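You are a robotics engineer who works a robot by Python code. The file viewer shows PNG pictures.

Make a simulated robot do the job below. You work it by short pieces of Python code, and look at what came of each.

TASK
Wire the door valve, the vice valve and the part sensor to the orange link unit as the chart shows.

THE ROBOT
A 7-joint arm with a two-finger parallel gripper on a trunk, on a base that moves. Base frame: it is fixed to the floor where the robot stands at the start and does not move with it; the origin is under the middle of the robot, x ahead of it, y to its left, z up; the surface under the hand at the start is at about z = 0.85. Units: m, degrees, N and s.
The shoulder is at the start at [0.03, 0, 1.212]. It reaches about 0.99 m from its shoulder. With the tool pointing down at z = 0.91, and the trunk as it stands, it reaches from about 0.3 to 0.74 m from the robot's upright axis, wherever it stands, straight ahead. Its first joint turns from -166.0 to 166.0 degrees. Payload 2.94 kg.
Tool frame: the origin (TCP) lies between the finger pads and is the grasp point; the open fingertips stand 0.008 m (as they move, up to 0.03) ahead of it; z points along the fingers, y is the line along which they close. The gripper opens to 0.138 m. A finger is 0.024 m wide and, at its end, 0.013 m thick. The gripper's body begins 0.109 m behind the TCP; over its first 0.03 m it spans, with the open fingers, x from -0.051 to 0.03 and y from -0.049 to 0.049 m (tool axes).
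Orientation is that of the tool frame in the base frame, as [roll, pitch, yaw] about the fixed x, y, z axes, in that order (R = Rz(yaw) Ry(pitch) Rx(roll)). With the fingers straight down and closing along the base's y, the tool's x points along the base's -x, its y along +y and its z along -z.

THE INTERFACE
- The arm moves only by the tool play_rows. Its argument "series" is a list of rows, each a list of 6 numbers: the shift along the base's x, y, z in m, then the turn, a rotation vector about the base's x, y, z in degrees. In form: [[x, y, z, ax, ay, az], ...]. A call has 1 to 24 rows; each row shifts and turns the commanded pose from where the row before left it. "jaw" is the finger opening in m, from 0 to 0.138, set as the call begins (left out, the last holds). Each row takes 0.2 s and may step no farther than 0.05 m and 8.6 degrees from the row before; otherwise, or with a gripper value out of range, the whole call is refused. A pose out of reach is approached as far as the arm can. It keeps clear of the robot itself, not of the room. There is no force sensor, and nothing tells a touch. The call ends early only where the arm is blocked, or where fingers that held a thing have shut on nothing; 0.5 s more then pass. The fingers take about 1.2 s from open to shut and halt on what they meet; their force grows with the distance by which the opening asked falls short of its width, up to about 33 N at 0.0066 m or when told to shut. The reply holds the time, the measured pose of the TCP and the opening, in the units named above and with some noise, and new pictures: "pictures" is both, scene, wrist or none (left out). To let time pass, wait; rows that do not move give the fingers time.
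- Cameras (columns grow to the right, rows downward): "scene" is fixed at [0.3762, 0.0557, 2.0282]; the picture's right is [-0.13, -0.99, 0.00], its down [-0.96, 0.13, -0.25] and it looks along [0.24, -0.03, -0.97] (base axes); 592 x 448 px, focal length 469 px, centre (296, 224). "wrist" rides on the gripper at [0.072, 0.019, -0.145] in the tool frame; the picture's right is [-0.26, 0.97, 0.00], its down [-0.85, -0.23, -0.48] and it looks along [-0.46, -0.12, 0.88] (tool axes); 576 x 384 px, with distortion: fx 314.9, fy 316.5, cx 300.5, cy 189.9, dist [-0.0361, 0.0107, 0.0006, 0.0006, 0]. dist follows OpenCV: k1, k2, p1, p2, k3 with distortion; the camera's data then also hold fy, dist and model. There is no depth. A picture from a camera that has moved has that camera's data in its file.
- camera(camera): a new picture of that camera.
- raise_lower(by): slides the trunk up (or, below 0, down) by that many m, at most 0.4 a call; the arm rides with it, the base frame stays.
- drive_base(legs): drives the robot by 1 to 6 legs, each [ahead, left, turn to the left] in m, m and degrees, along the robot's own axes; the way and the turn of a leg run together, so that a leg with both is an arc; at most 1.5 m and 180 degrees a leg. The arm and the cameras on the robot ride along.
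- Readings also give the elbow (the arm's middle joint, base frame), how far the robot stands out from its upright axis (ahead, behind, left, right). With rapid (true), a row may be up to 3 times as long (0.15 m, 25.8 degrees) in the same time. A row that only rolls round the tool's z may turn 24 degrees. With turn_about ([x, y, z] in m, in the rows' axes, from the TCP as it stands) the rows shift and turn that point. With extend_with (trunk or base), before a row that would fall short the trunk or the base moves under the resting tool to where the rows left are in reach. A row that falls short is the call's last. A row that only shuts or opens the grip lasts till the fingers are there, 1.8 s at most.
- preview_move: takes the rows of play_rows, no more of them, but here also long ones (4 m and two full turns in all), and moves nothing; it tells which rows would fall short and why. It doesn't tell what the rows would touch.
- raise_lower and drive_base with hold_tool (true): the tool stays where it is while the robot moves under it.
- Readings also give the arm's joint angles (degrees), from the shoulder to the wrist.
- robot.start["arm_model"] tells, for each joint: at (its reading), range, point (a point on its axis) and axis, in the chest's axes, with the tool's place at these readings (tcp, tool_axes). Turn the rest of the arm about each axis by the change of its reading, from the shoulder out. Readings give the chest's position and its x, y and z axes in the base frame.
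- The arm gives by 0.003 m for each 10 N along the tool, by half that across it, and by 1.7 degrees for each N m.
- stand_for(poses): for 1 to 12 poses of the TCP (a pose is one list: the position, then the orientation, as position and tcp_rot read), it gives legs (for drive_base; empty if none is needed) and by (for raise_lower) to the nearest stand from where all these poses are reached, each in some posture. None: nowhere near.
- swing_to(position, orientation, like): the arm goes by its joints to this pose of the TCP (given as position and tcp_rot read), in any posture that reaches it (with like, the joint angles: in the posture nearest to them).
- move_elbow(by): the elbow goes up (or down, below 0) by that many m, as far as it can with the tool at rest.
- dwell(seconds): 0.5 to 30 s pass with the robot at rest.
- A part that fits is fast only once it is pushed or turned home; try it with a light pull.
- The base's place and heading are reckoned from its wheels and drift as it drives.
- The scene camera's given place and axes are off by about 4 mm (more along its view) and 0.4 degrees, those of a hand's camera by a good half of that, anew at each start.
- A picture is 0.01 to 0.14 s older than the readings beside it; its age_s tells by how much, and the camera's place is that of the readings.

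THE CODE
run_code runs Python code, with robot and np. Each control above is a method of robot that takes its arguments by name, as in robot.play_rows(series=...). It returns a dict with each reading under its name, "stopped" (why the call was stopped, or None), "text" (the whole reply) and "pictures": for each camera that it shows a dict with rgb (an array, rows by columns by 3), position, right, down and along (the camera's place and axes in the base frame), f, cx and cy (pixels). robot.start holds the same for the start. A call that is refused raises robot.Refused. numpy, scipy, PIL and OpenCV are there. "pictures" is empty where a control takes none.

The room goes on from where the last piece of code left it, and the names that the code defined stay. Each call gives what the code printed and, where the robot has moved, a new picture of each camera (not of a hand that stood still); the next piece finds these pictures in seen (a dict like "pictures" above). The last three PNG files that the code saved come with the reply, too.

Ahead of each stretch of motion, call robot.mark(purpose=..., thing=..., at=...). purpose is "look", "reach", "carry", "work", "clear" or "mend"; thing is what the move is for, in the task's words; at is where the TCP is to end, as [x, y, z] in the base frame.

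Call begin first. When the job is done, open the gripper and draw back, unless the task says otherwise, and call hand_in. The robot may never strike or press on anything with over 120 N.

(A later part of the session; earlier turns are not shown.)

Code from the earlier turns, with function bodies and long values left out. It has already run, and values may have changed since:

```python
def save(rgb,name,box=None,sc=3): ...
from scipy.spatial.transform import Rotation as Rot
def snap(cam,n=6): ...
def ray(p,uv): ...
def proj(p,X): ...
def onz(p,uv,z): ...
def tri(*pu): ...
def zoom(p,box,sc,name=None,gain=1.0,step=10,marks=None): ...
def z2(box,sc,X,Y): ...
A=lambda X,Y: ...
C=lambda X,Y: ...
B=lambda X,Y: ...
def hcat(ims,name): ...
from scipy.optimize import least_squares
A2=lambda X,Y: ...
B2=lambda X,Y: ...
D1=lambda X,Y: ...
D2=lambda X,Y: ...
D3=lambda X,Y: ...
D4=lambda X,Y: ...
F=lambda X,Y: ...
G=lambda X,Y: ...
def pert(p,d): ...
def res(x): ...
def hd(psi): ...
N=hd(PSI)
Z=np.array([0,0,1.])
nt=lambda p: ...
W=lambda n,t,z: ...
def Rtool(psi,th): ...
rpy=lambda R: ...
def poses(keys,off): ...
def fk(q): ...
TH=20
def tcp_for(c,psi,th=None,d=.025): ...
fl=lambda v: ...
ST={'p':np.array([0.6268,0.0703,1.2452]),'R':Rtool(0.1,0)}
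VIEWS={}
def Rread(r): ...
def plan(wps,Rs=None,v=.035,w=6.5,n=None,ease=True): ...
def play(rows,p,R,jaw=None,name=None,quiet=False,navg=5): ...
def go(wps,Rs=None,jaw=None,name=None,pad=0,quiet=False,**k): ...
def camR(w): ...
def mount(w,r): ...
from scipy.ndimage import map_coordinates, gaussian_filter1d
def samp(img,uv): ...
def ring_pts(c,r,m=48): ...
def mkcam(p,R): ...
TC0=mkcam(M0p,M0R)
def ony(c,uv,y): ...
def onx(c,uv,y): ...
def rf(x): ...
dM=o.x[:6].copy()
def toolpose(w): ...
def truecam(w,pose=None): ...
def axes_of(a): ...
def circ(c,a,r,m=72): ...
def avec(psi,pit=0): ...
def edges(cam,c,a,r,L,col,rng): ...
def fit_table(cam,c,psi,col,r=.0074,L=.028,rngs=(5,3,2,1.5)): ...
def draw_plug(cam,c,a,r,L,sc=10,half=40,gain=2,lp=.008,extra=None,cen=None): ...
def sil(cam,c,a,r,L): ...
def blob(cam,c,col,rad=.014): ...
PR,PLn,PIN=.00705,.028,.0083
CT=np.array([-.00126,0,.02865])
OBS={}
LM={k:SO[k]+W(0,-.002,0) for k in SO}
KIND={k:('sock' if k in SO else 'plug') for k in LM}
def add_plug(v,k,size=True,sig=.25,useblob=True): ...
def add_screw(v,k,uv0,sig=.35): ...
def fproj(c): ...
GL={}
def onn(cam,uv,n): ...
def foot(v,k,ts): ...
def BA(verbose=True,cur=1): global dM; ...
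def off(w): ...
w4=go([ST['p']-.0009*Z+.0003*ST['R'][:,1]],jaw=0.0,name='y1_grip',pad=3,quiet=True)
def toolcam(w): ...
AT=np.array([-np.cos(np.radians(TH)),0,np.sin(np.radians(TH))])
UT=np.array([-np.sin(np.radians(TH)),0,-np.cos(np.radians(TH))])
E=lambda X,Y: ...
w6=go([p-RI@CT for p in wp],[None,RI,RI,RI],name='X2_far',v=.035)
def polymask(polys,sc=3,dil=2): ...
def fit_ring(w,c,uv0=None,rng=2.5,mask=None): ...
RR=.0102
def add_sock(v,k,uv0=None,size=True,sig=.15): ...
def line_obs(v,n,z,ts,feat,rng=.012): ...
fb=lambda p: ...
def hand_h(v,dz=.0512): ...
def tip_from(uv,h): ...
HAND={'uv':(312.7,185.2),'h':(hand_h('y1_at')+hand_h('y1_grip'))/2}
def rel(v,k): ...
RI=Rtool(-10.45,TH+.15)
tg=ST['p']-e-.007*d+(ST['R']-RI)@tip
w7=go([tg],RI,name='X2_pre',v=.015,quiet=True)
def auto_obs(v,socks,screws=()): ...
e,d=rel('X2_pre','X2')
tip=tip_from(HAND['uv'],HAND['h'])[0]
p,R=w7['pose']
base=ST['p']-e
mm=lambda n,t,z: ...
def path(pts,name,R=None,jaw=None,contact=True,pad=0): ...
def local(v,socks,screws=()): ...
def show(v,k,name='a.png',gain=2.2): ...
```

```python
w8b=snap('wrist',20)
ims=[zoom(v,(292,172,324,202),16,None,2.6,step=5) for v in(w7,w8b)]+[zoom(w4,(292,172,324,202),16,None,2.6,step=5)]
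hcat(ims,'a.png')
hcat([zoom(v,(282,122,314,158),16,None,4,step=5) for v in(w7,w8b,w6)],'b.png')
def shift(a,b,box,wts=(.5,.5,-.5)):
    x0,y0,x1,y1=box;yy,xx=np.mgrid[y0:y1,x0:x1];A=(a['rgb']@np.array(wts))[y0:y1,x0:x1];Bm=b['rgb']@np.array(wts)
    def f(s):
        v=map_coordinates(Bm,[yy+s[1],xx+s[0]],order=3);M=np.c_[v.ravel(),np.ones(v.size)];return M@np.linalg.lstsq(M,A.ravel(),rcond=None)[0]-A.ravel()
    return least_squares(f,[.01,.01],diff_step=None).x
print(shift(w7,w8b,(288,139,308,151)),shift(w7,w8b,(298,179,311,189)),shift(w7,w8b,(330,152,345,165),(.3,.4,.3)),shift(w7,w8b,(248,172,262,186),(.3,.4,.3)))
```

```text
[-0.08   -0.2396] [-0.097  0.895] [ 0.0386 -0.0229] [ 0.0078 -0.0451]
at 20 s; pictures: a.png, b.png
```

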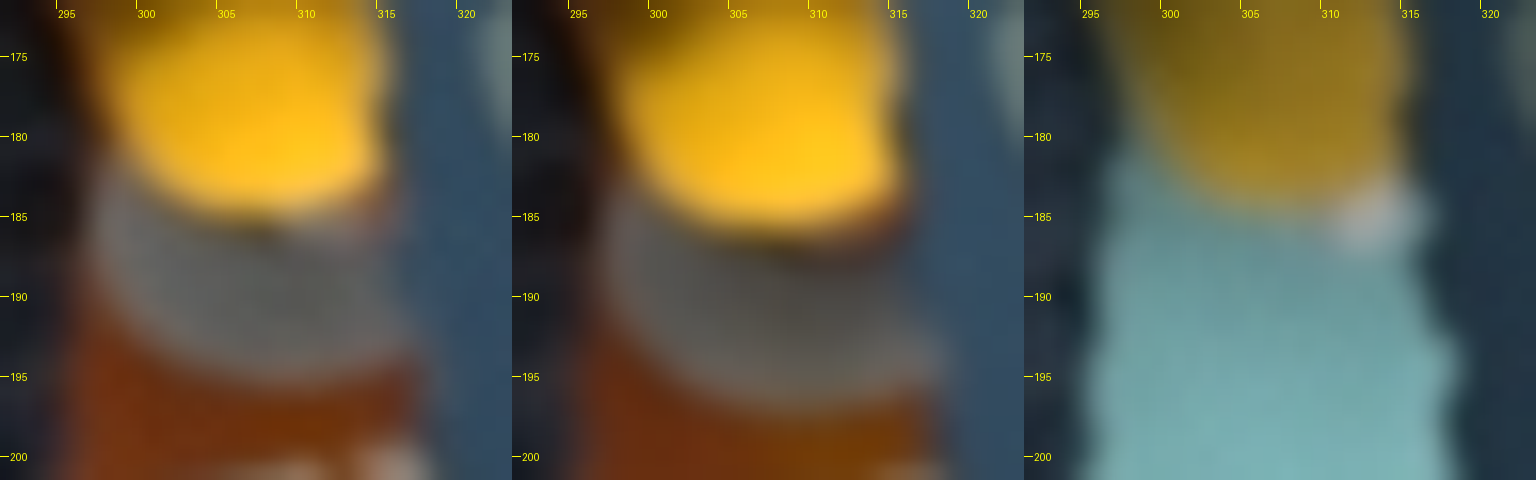

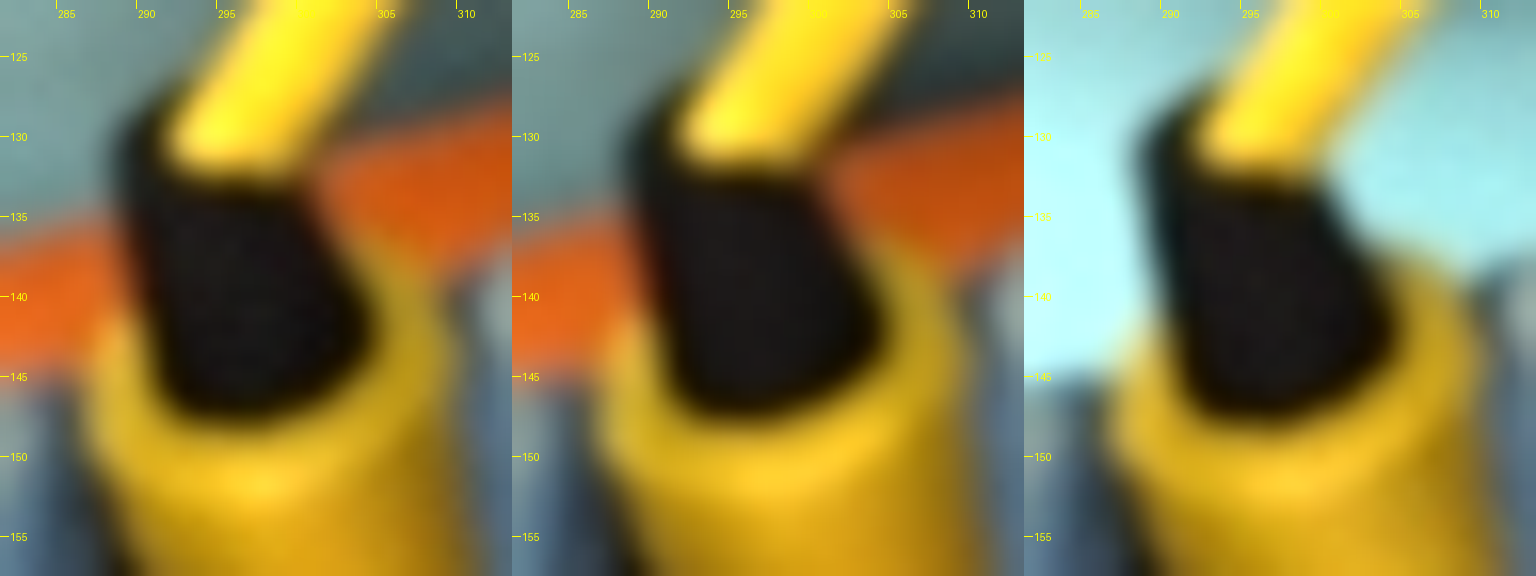

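```python
HAND.update(uv=(312.9,186.4),h=HAND['h']-.0019+.00105)
tip=tip_from(HAND['uv'],HAND['h'])[0];rel('X2_in1','X2')
R2=Rtool(-10.2,TH-1.8);p1=ST['p']+(ST['R']-R2)@tip+mm(.5,0,1.0)
w9=path([p1,p1+mm(1.5,0,0),p1+mm(3,0,0),p1+mm(4.5,0,0)],'X2_in2',R=R2)
local('X2_in2',['X1','X4','X5'],['sL','sR']);rel('X2_in2','X2');show('X2_in2','X2')
print(shift(w7,w9,(288,139,308,151)),shift(w7,w9,(298,179,311,189)))
```

```text
X2_in1 tip-socket ntz mm [ 2.21 -0.05 -0.3 ] yaw -10.59 pitch 0.18 ray [ 0.739  -0.0893 -0.6678]
X2_in2 rows 4 t 21.4 stopped None open 0.0141 err ntz mm [-5.   1.6  0.7] rot [-0.19  0.5   0.04]
  cost 5.8 off mm [-4.49  0.54  1.28] deg [-0.18  0.5   0.09]
X2_in2 tip-socket ntz mm [ 4.5   0.01 -0.25] yaw -10.11 pitch -2.3 ray [ 0.71   -0.0832 -0.6992]
[-0.0731 -0.2613] [0.4836 0.8992]
at 21 s; pictures: scene, wrist, a.png
```

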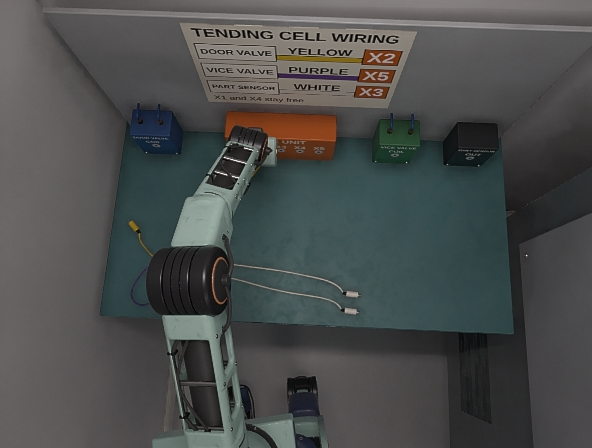

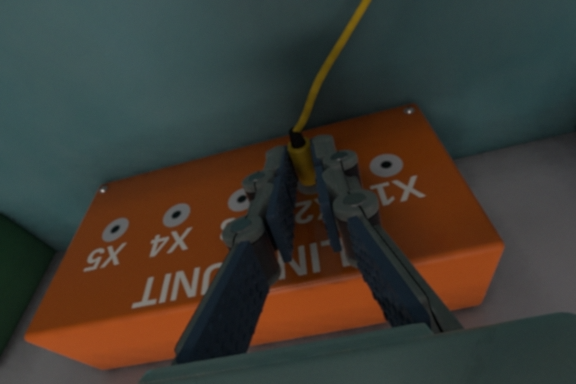

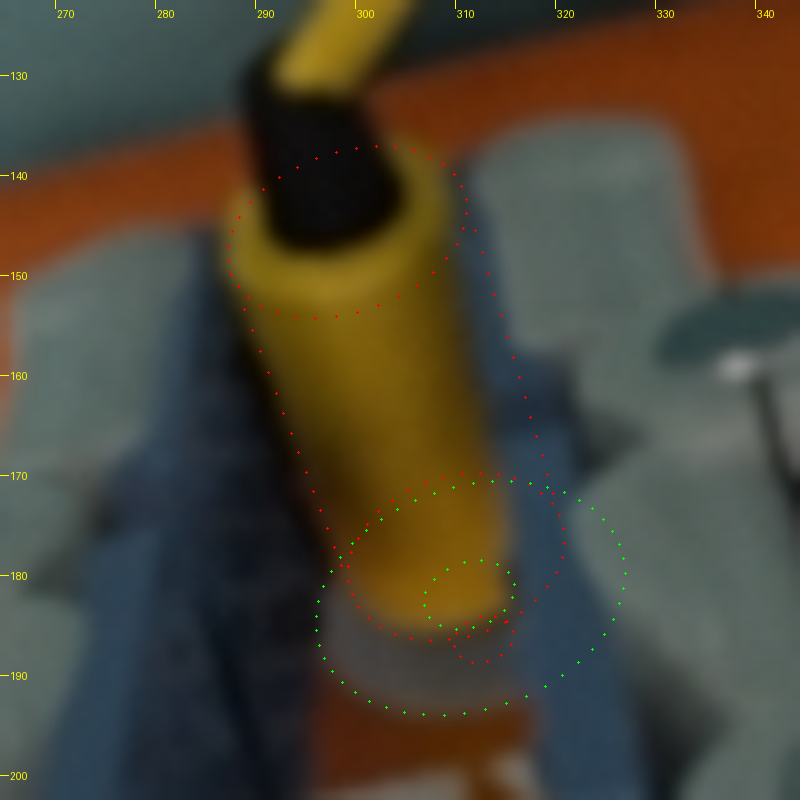

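```python
p1=ST['p']
w10=path([p1+mm(1.5,0,0),p1+mm(3,0,0),p1+mm(4.2,0,0),p1+mm(5,0,0)],'X2_in3')
local('X2_in3',['X1','X4','X5'],['sL','sR']);rel('X2_in3','X2');show('X2_in3','X2')
print(shift(w7,w10,(288,139,308,151)),shift(w7,w10,(298,179,311,189)))
```

```text
X2_in3 rows 4 t 22.4 stopped None open 0.0141 err ntz mm [-4.3  0.7 -0.2] rot [-0.19  0.7   0.04]
  cost 7.0 off mm [-4.55  0.64  0.85] deg [-0.18  0.67  0.02]
X2_in3 tip-socket ntz mm [ 9.36  0.07 -0.77] yaw -10.19 pitch -2.47 ray [ 0.7079 -0.0841 -0.7013]
[-0.0955 -0.4451] [2.4119 0.6352]
at 22 s; pictures: scene, wrist, a.png
```

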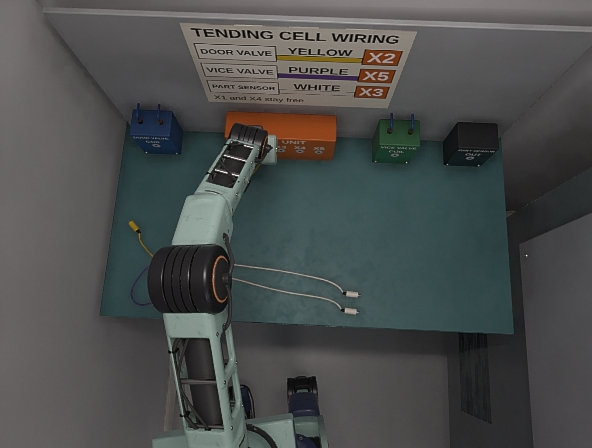

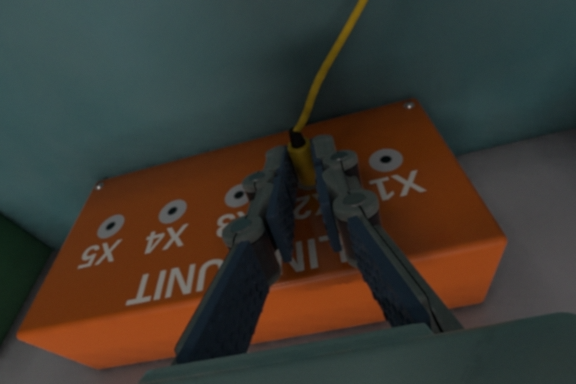

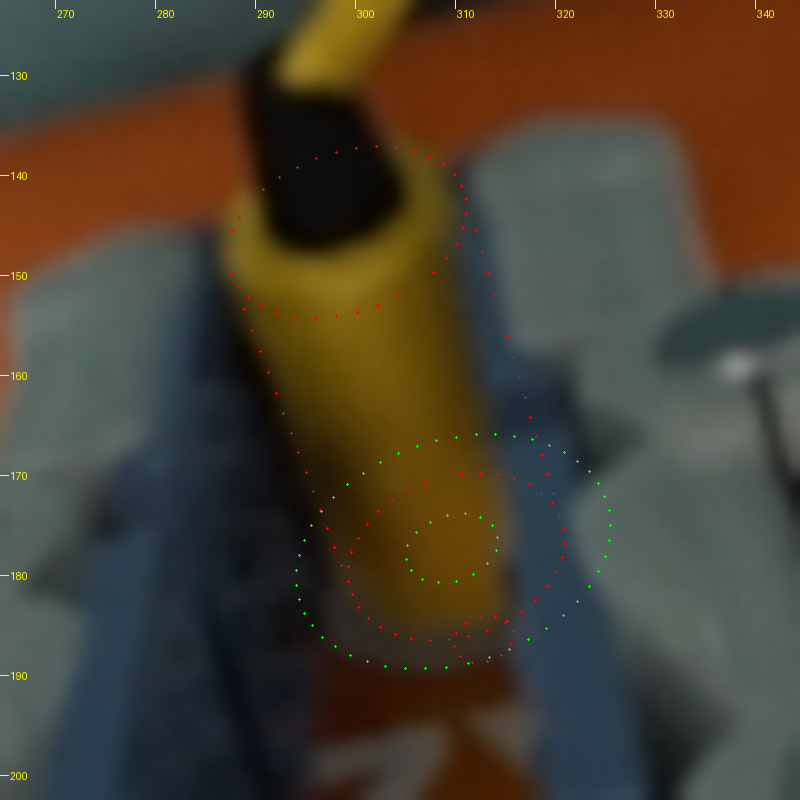

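```python
p1=ST['p']
w11=path([p1+mm(1.1,0,.2),p1+mm(2.2,0,.4)],'X2_in4')
local('X2_in4',['X1','X4','X5'],['sL','sR']);rel('X2_in4','X2');show('X2_in4','X2',gain=3)
print(shift(w7,w11,(288,139,308,151)),[VIEWS[v]['obs']['X1'][0] for v in['X2_in1','X2_in2','X2_in3','X2_in4']])
```

```text
X2_in4 rows 2 t 23.0 stopped None open 0.0141 err ntz mm [-6.3  0.7 -0.5] rot [-0.1   1.    0.07]
  cost 5.7 off mm [-6.62  0.63  0.7 ] deg [-0.11  1.03  0.03]
X2_in4 tip-socket ntz mm [ 9.31  0.1  -0.74] yaw -10.18 pitch -2.83 ray [ 0.7035 -0.0832 -0.7058]
[-0.1024 -0.395 ] [array([385.8628, 166.7658]), array([385.6646, 164.3636]), array([385.2173, 159.1744]), array([385.1755, 159.137 ])]
at 23 s; pictures: scene, wrist, a.png
```

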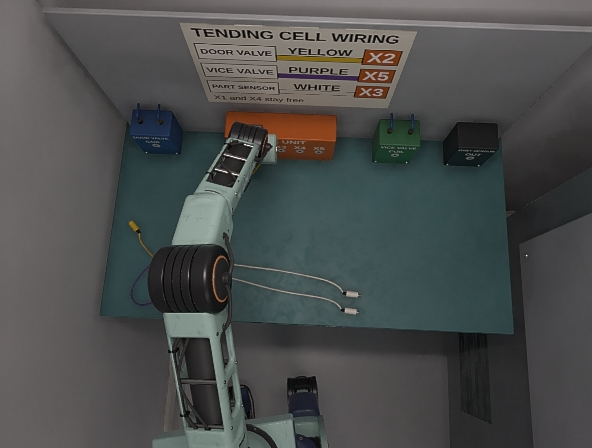

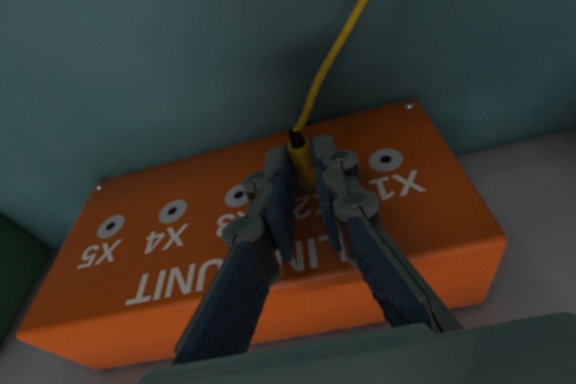

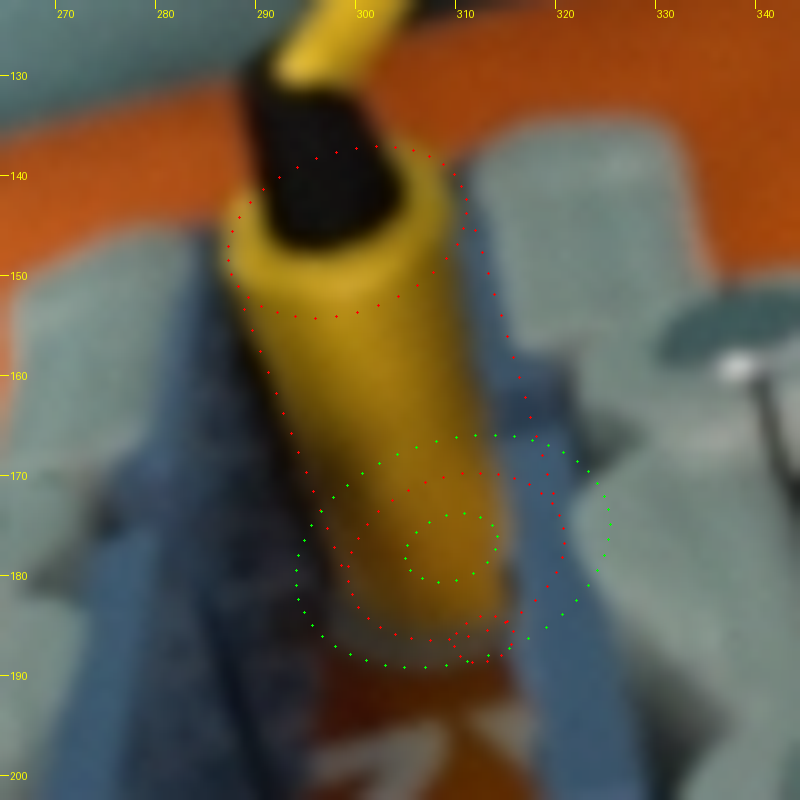

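```python
p1=ST['p']
w12=path([p1+mm(-3.5,0,0),p1+mm(-7,0,0),p1+mm(-8.7,0,0)],'X2_pull')
local('X2_pull',['X1','X4','X5'],['sL','sR']);rel('X2_pull','X2');show('X2_pull','X2',gain=3)
print(shift(w7,w12,(288,139,308,151)),[VIEWS[v]['obs']['X1'][0] for v in['X2_in4','X2_pull']])
```

```text
X2_pull rows 3 t 23.9 stopped None open 0.0141 err ntz mm [ 1.9  0.7 -0.9] rot [-0.1   0.1   0.07]
  cost 7.3 off mm [1.52 0.58 0.34] deg [-0.15  0.1   0.04]
X2_pull tip-socket ntz mm [ 9.22  0.04 -0.55] yaw -10.17 pitch -1.9 ray [ 0.7148 -0.0835 -0.6943]
[-0.084 -0.407] [array([385.1755, 159.137 ]), array([385.2397, 159.2207])]
at 24 s; pictures: scene, wrist, a.png
```

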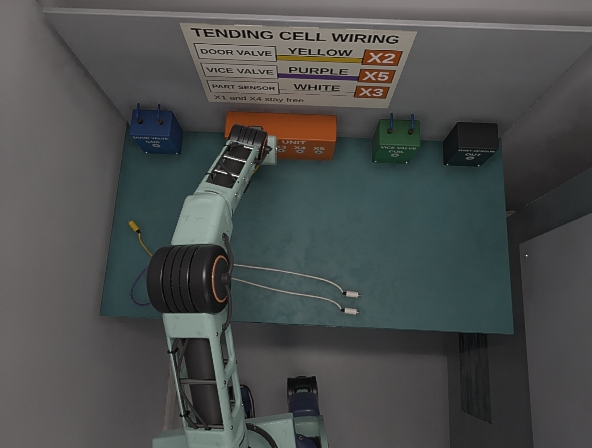

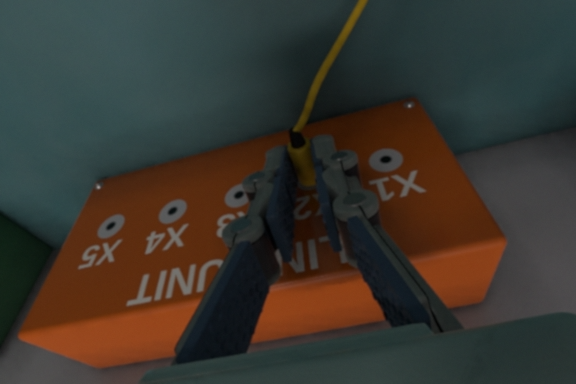

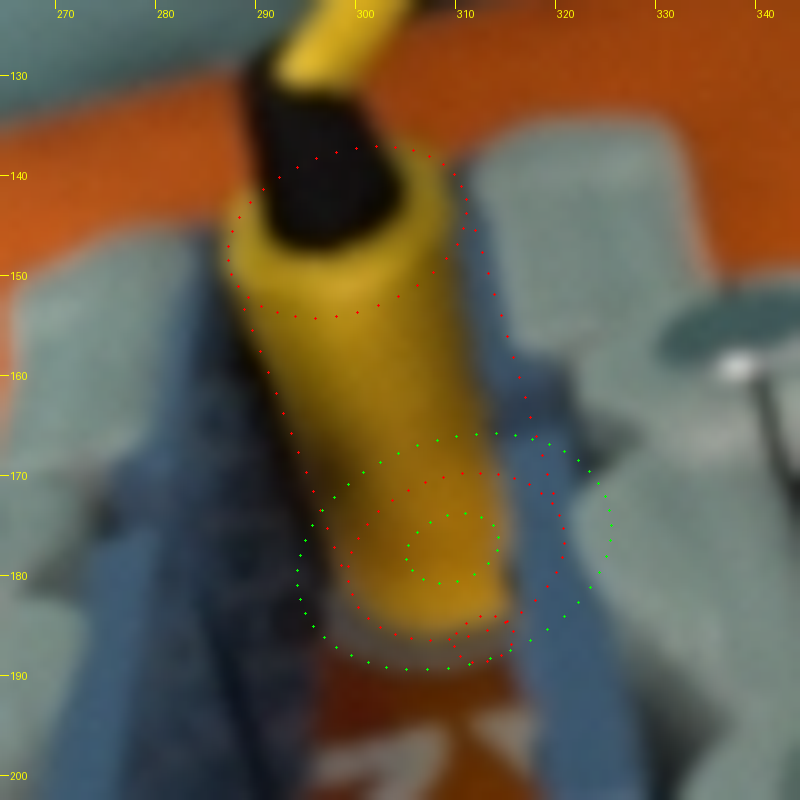

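```python
def release(name,thing):
    p1=ST['p'];d=-ST['R'][:,2];d=d-.15*N;d/=np.linalg.norm(d)
    robot.mark(purpose='clear',thing=thing,at=fl(p1+.045*d))
    return path([p1,p1,p1+.003*d,p1+.014*d,p1+.03*d,p1+.045*d],name,jaw=.027,contact=False)
w13=release('X2_rel','yellow cable plug in X2')
zoom(w13,(100,0,500,300),4,'a.png',1.8,step=50)
```

```text
X2_rel rows 6 t 25.8 stopped None open 0.027 err ntz mm [ 0.1  1.  -0.3] rot [-0.19 -0.    0.04]
at 26 s; pictures: scene, wrist, a.png
```

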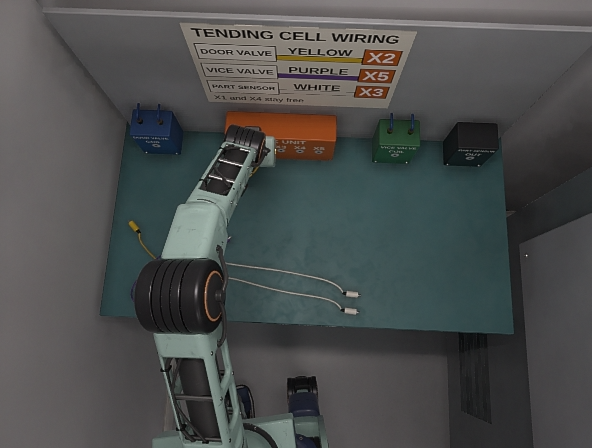

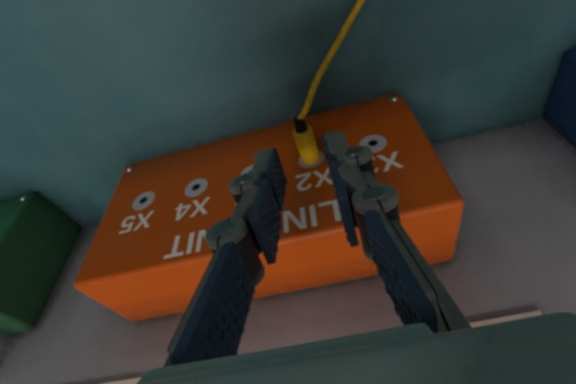

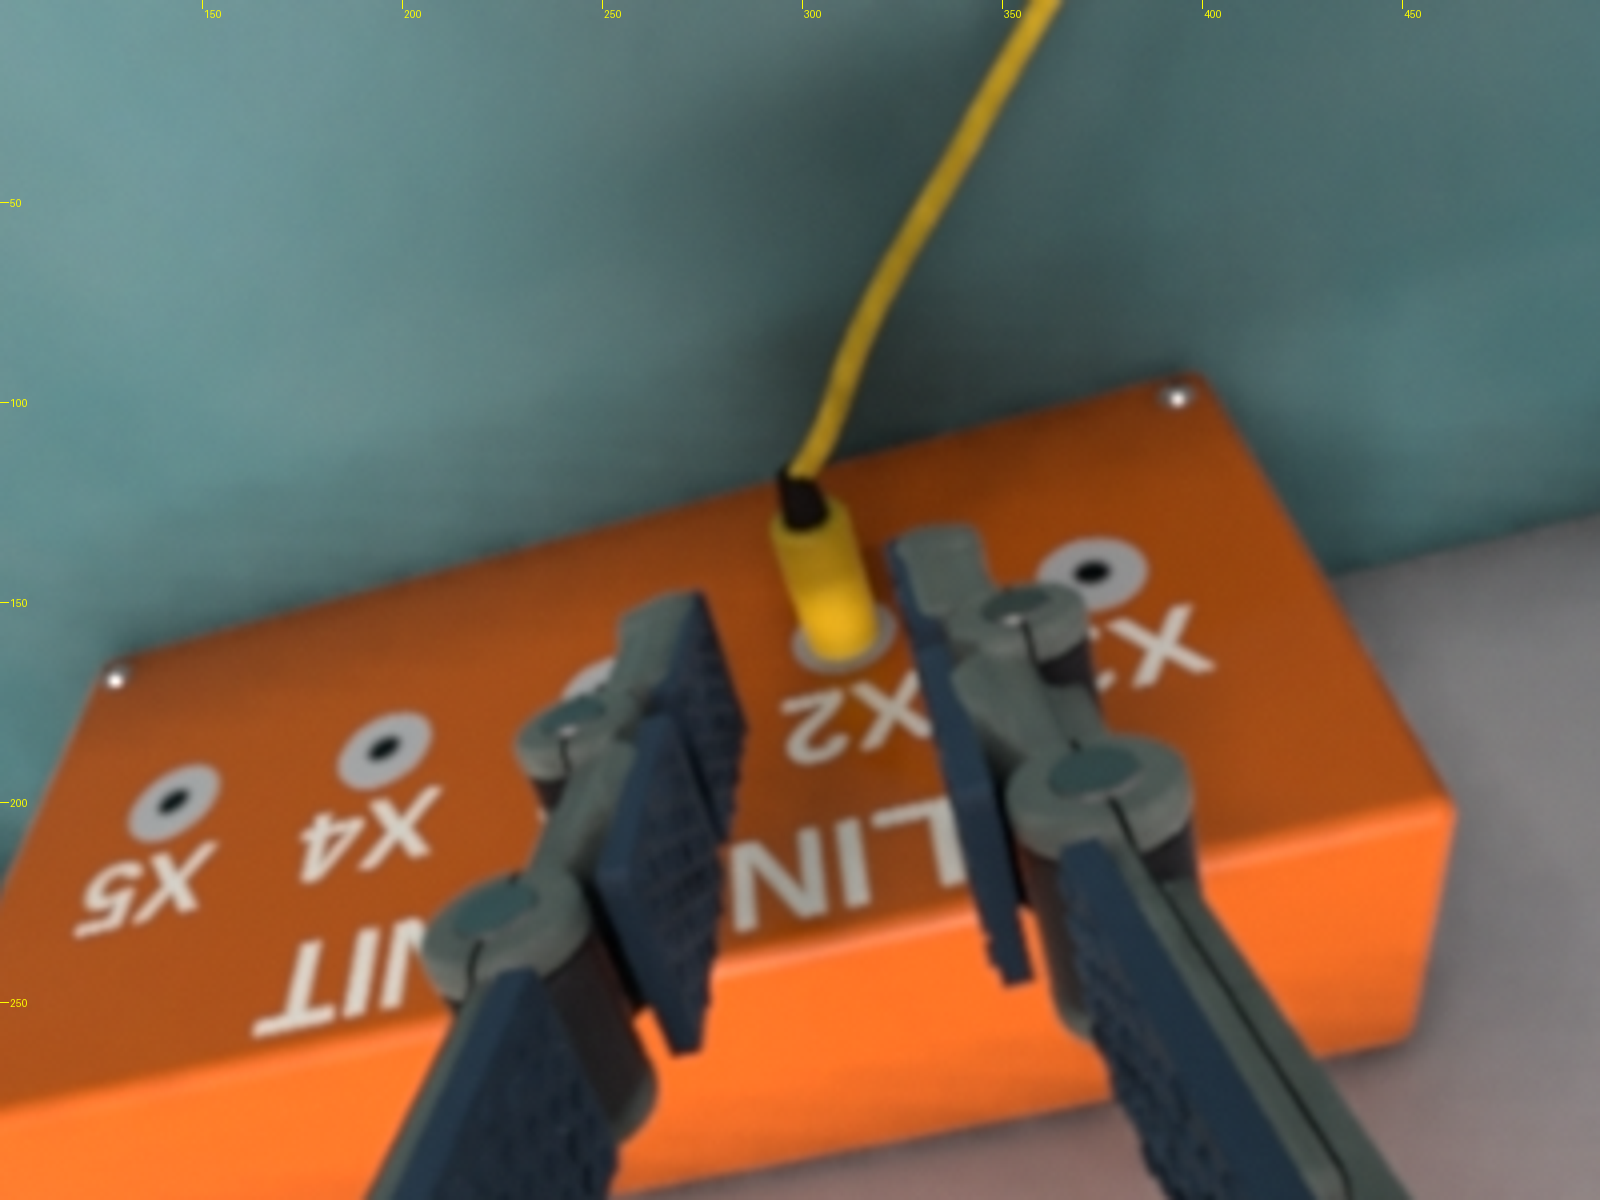

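```python
auto_obs('X2_rel',['X1','X4','X5'],['sL','sR','sv1'])
DZ=.0522
def zplug():return GL['g'][0]-DZ
c=np.r_[LM['y2'][:2],zplug()];R=Rtool(36,TH);g=c-R@CT-mm(.6,.7,0)
robot.mark(purpose='reach',thing='second yellow cable plug',at=fl(g))
p0=ST['p']
w=go([p0+W(-.025,.04,.015),g+W(.005,-.05,.085),g+.022*Z],[None,R,R],name='y2_lo')
S=snap('scene',4)
zoom(S,(90,110,400,330),5,'a.png',1.8,step=50)
zoom(w,(0,0,576,384),3,'b.png',1.8,step=50,marks=proj(truecam(w),[c,LM['door'],LM['sd']]))
```

```text
X2_rel X1 [372.52 142.68] 0.9875 0.1 (44, 64, np.float64(0.915)) pred [372.27 143.39]
  X2_rel X4 [195.58 186.76] 0.9976 0.103 (64, 64, np.float64(0.923)) pred [195.14 187.59]
  X2_rel X5 [142.97 200.02] 1.0035 0.111 (64, 64, np.float64(0.931)) pred [142.5  200.86]
y2_lo rows 20 t 30.2 stopped None open 0.027 err ntz mm [2.  1.2 0. ] rot [-0.22  0.21 -0.2 ]
  q [-19.4, 46.0, 2.5, 101.3, 12.8, 13.9, -26.7] elbow [0.3702 0.3541 1.4372] chest [0.134, 0.1876, 1.2119]
at 30 s; pictures: scene, wrist, a.png, b.png
```

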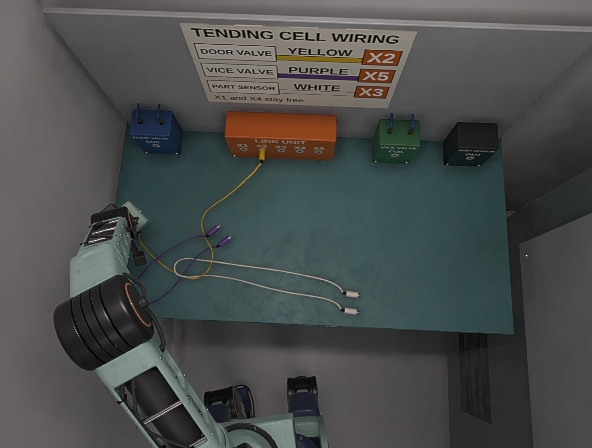

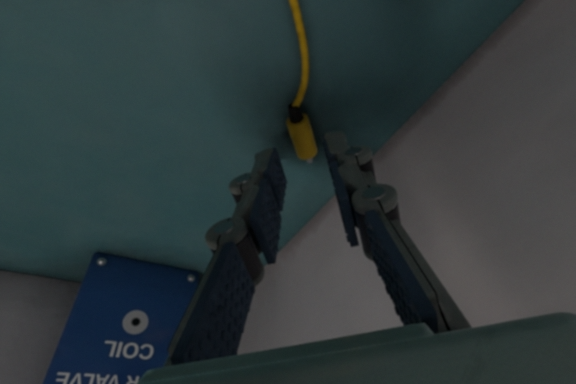

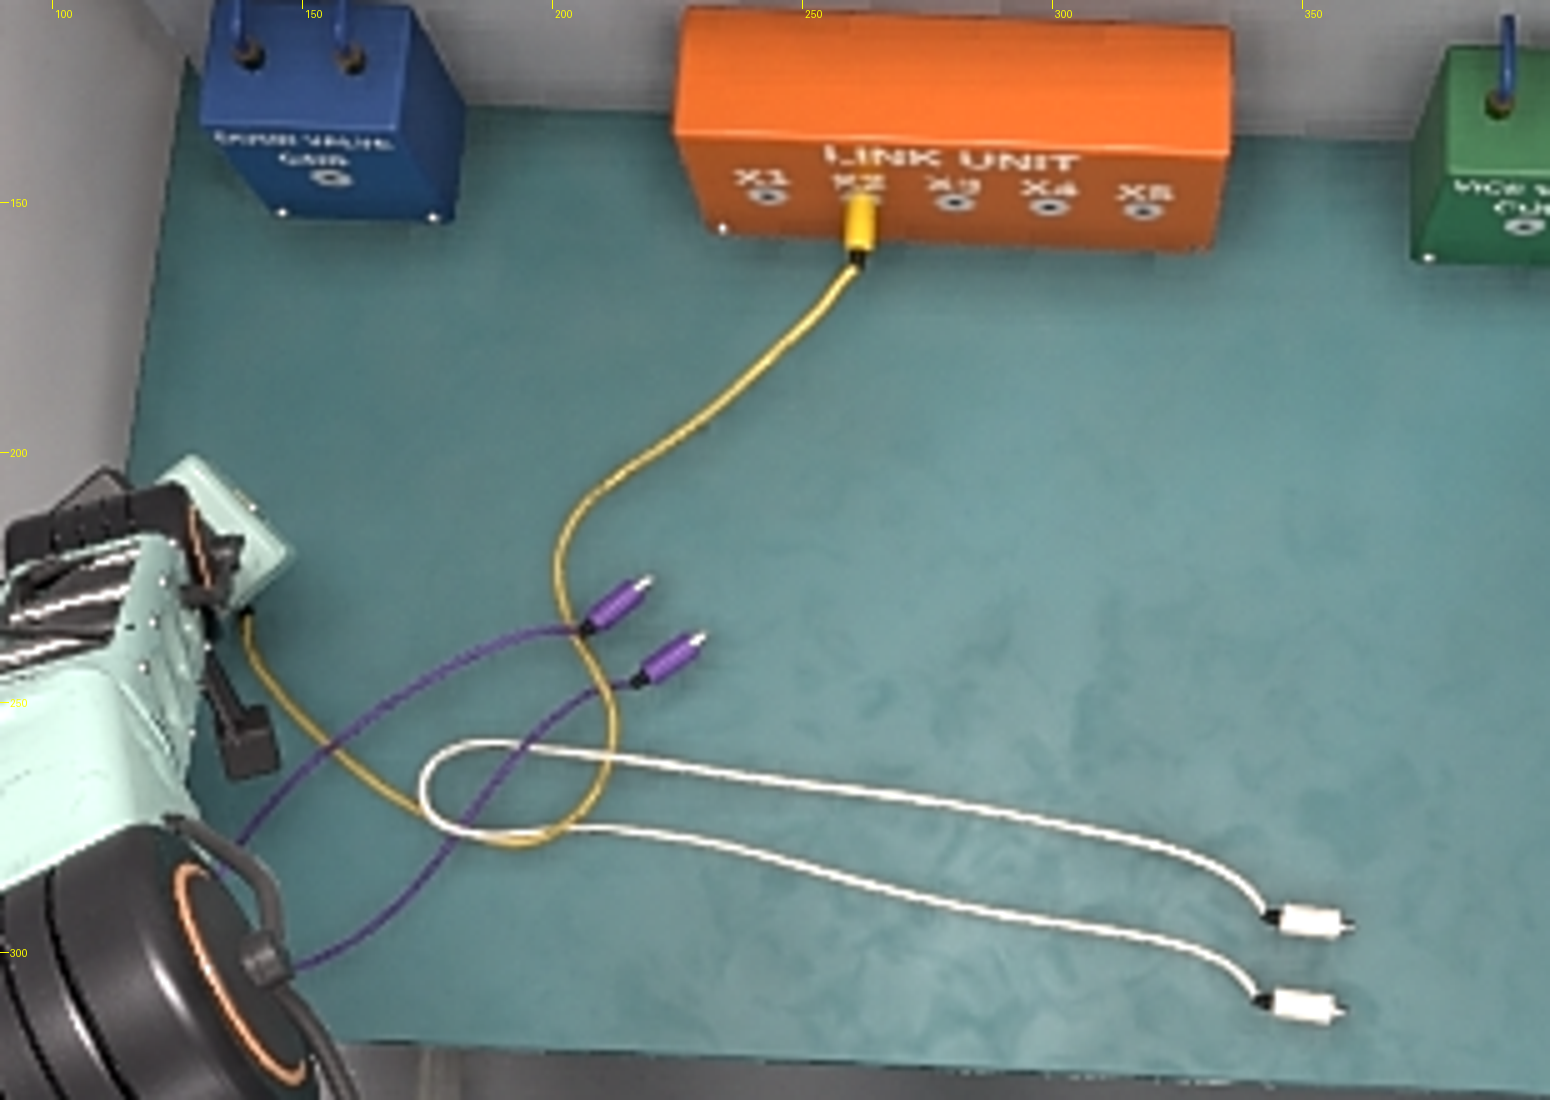

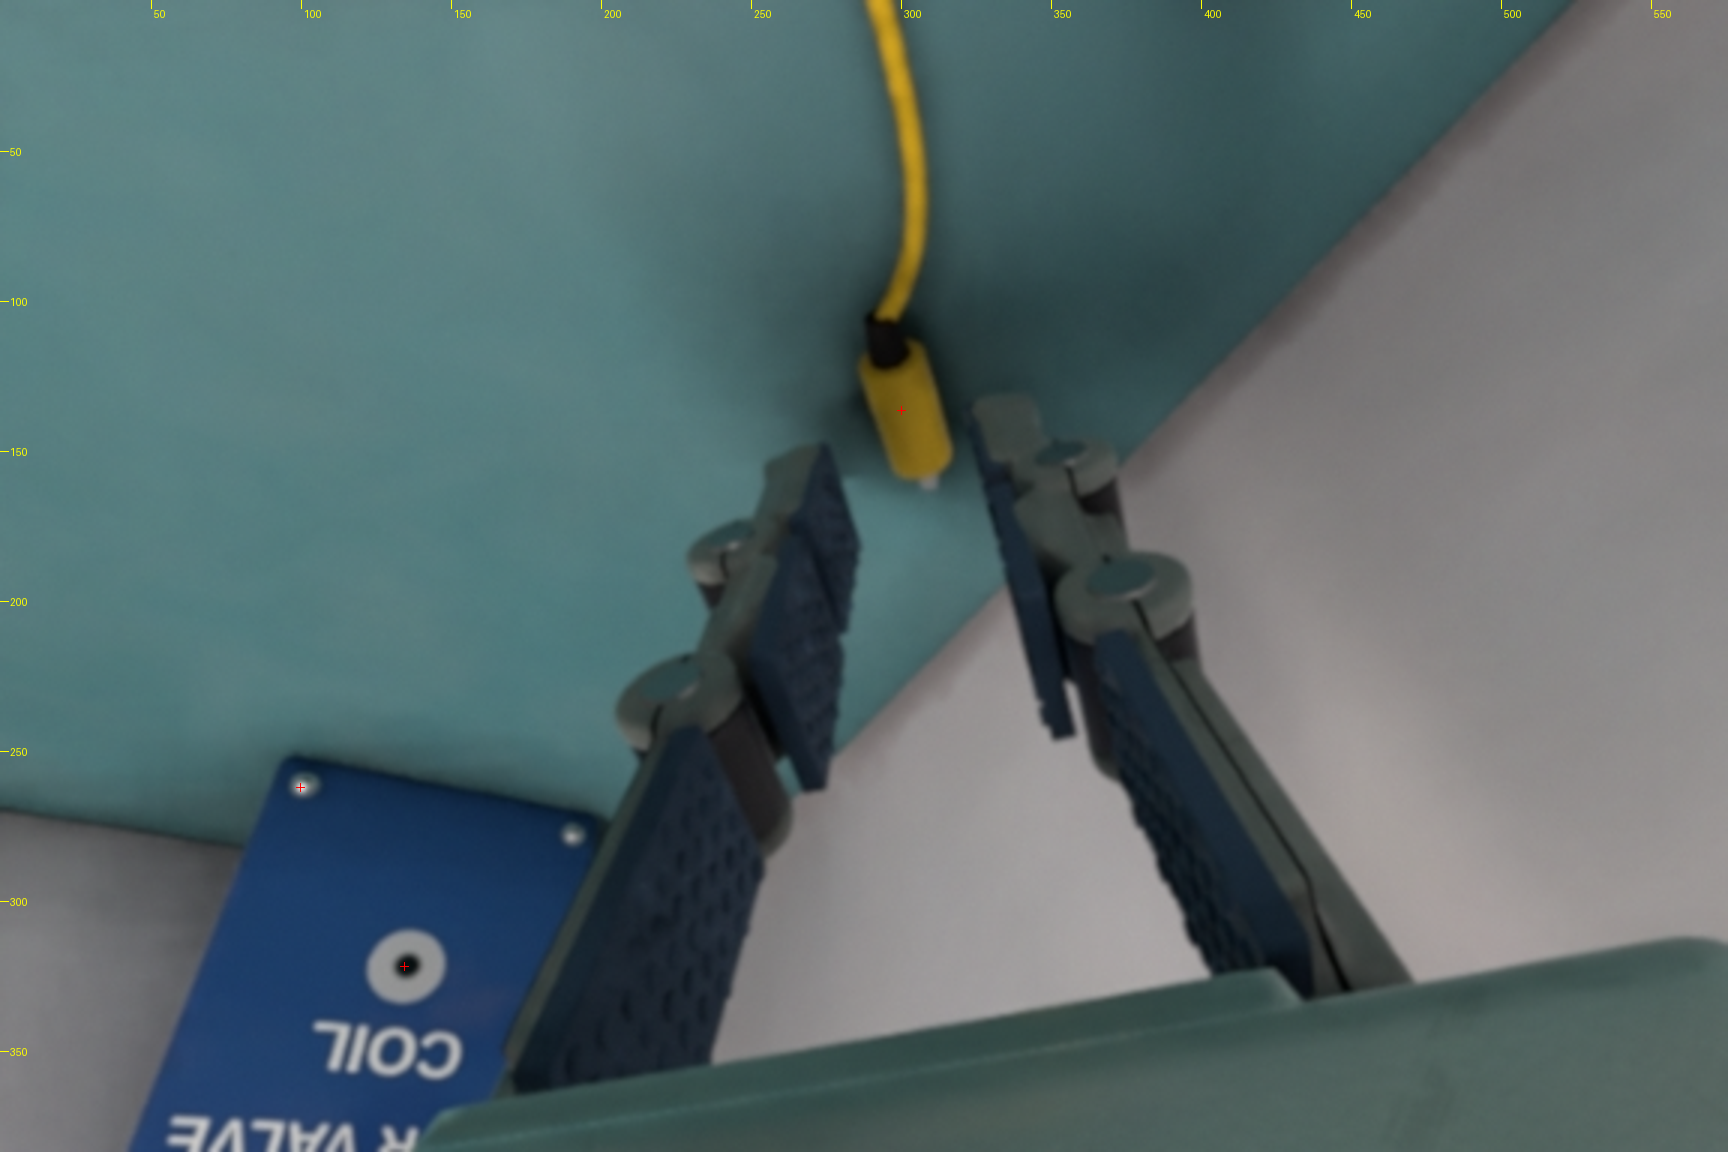

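```python
CT=np.array([-.00126,.0006,.02865])
auto_obs('y2_lo',['door'],['sd']);add_screw('y2_lo','sd2',G(573,834),sig=.5);add_screw('y1_up','sd2',(335.6,137),sig=.5);f=add_plug('y2_lo','y2',size=False,sig=.4,useblob=False)
BA(['y2','door'])
def plug_at(v,k,z=None):return onz(truecam(VIEWS[v]),OBS[v,k][0],zplug() if z is None else z)
def to_grip(v,k):
    p,R=VIEWS[v]['pose'];d=plug_at(v,k)-(p+R@CT);print('to grip mm',(nt(d)*1e3).round(1),[nt(a) for a in off(VIEWS[v])]);return d
d=to_grip('y2_lo','y2')
go([ST['p']+d],name='y2_at',v=.01,quiet=True)
w=path([ST['p']],'y2_grip',jaw=0.)
auto_obs('y2_at',['door'],['sd','sd2']);add_plug('y2_at','y2',size=False,sig=.4,useblob=False);auto_obs('y2_grip',['door'],['sd','sd2'])
hcat([draw_plug(toolcam(VIEWS[v]),CT,AT,PR,PLn,gain=2.5,lp=PIN) for v in['y2_at','y2_grip']],'a.png')
```

```text
y2_lo door [135.27 321.46] 1.005 0.086 (64, 64, np.float64(0.949)) pred [134.35 321.74]
  y2_lo y2 [0.7116 0.4322 0.8574] [35.537   0.0071  0.028   0.0223]
BA cost 92.9 dof 259 mount [-0.64 -1.33  1.98] [-0.01 -0.16  0.04] tip 0.0297 sizes [10.23  7.05  7.05  7.05]
 zsock,zplug,zscrew [0.9094 0.857  0.8614] sd [0.0006 0.0011 0.0007] yaw -10.27 n 0.8263 cmd off [0.64 0.55 0.16] [-0.12  0.11  0.01]
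  outlier ('v1', 'sL') [-0.18  0.92] 
   door [0.8261 0.5027 0.9094] [0.0007 0.0003 0.0006]
   y2 [0.6235 0.5517 0.857 ] [0.0007 0.0006 0.0011]
to grip mm [ -0.9  -0.  -22.6] [array([0.0016, 0.0007, 0.0004]), array([-0.1938,  0.1141, -0.2149])]
y2_at rows 4 t 31.3 stopped None open 0.027 err ntz mm [ 1.3  0.7 -0.6] rot [-0.22  0.21 -0.2 ]
y2_grip rows 1 t 32.0 stopped None open 0.0142 err ntz mm [ 1.3  0.2 -0.6] rot [-0.22  0.21 -0.2 ]
  y2_at door [127.02 352.08] 1.0017 0.096 (64, 64, np.float64(0.96)) pred [125.49 352.57]
  y2_at y2 [0.7116 0.432  0.857 ] [35.8731  0.007   0.0281  0.0943]
  y2_grip door [127.67 352.06] 1.0018 0.081 (64, 64, np.float64(0.954)) pred [126.14 352.64]
at 32 s; pictures: scene, wrist, a.png
```

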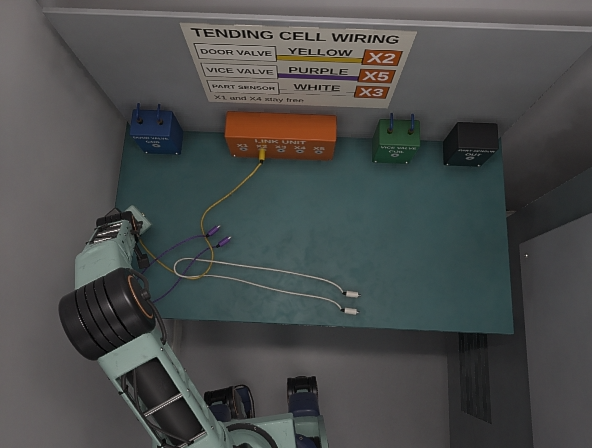

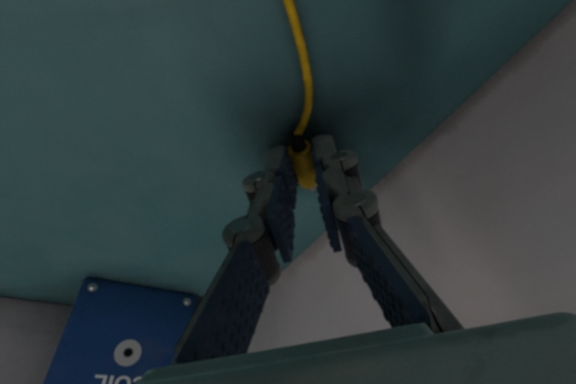

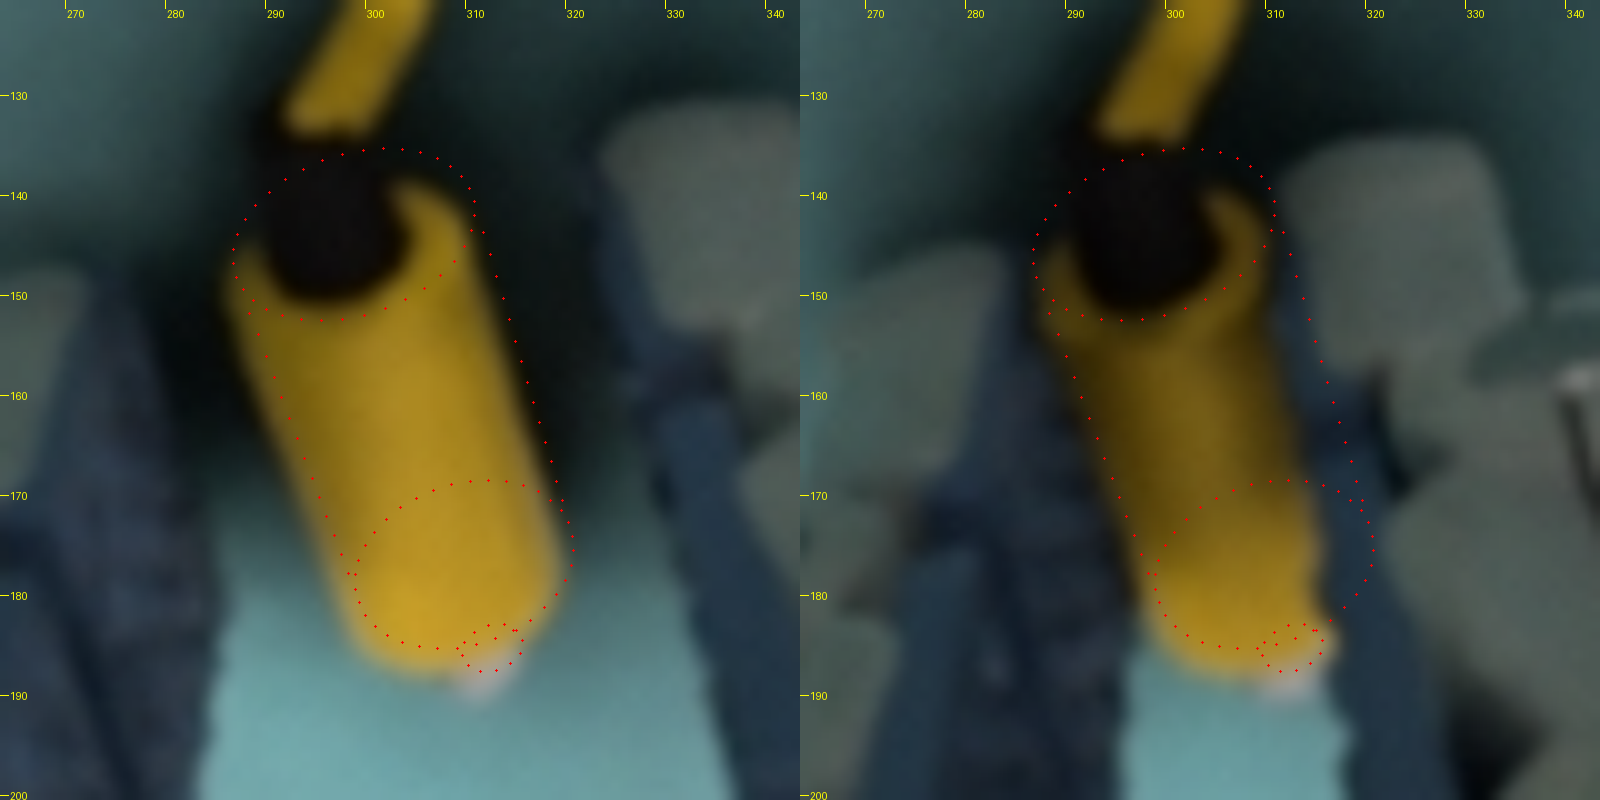

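```python
BA(['y2','door'])
def set_hand(k,uv):
    hs=[hand_h(k+s,DZ) for s in('_at','_grip')];p,R=VIEWS[k+'_grip']['pose'];pit=np.degrees(np.arcsin((R@AT)[2]))
    HAND.update(uv=uv,h=np.mean(hs),k=k,pit=pit);tip=tip_from(uv,HAND['h'])[0];print('h',np.round(hs,4),'centre',tip-AT*(PLn/2+PIN),'pitch at grip',round(pit,2));return tip
tip=set_hand('y2',(312.8,188.2))
RI=Rtool(-10.3,TH)
robot.mark(purpose='carry',thing='second yellow cable plug to door valve',at=fl(LM['door']+PIN*N-RI@tip))
tg=LM['door']+mm(-35,4,5)-RI@tip-mm(.6,.6,.3);p0=ST['p']
w=go([p0+W(.012,0,.025),tg+W(-.05,.012,0),tg],[None,RI,RI],name='door_far',v=.025)
S=snap('scene',4)
zoom(S,(90,110,400,330),5,'a.png',1.8,step=50)
zoom(w,(150,60,480,320),4,'b.png',1.8,step=50,marks=proj(truecam(w),[LM['door'],LM['sd'],LM['sd2']]))
```

```text
BA cost 101.2 dof 293 mount [-0.63 -1.33  1.92] [-0.02 -0.16  0.05] tip 0.0297 sizes [10.23  7.05  7.05  7.05]
 zsock,zplug,zscrew [0.9095 0.8572 0.8615] sd [0.0006 0.001  0.0007] yaw -10.29 n 0.8262 cmd off [0.7  0.54 0.1 ] [-0.12  0.12 -0.01]
  outlier ('v1', 'sL') [-0.19  0.92] 
  outlier ('y1_up', 'sd2') [ 1.4  -1.01] 
   door [0.8261 0.5026 0.9096] [0.0007 0.0003 0.0006]
   y2 [0.6235 0.5516 0.8571] [0.0007 0.0005 0.001 ]
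h [-0.0253 -0.0251] centre [-0.0029  0.0002  0.0279] pitch at grip -0.27
door_far rows 17 t 35.9 stopped None open 0.0142 err ntz mm [ 0.6  1.1 -1.7] rot [ 0.  -0.2  0.2]
  q [-35.2, 59.5, -29.8, 73.3, 25.4, 35.4, 14.3] elbow [0.3672 0.436  1.3685] chest [0.1338, 0.1875, 1.212]
at 36 s; pictures: scene, wrist, a.png, b.png
```

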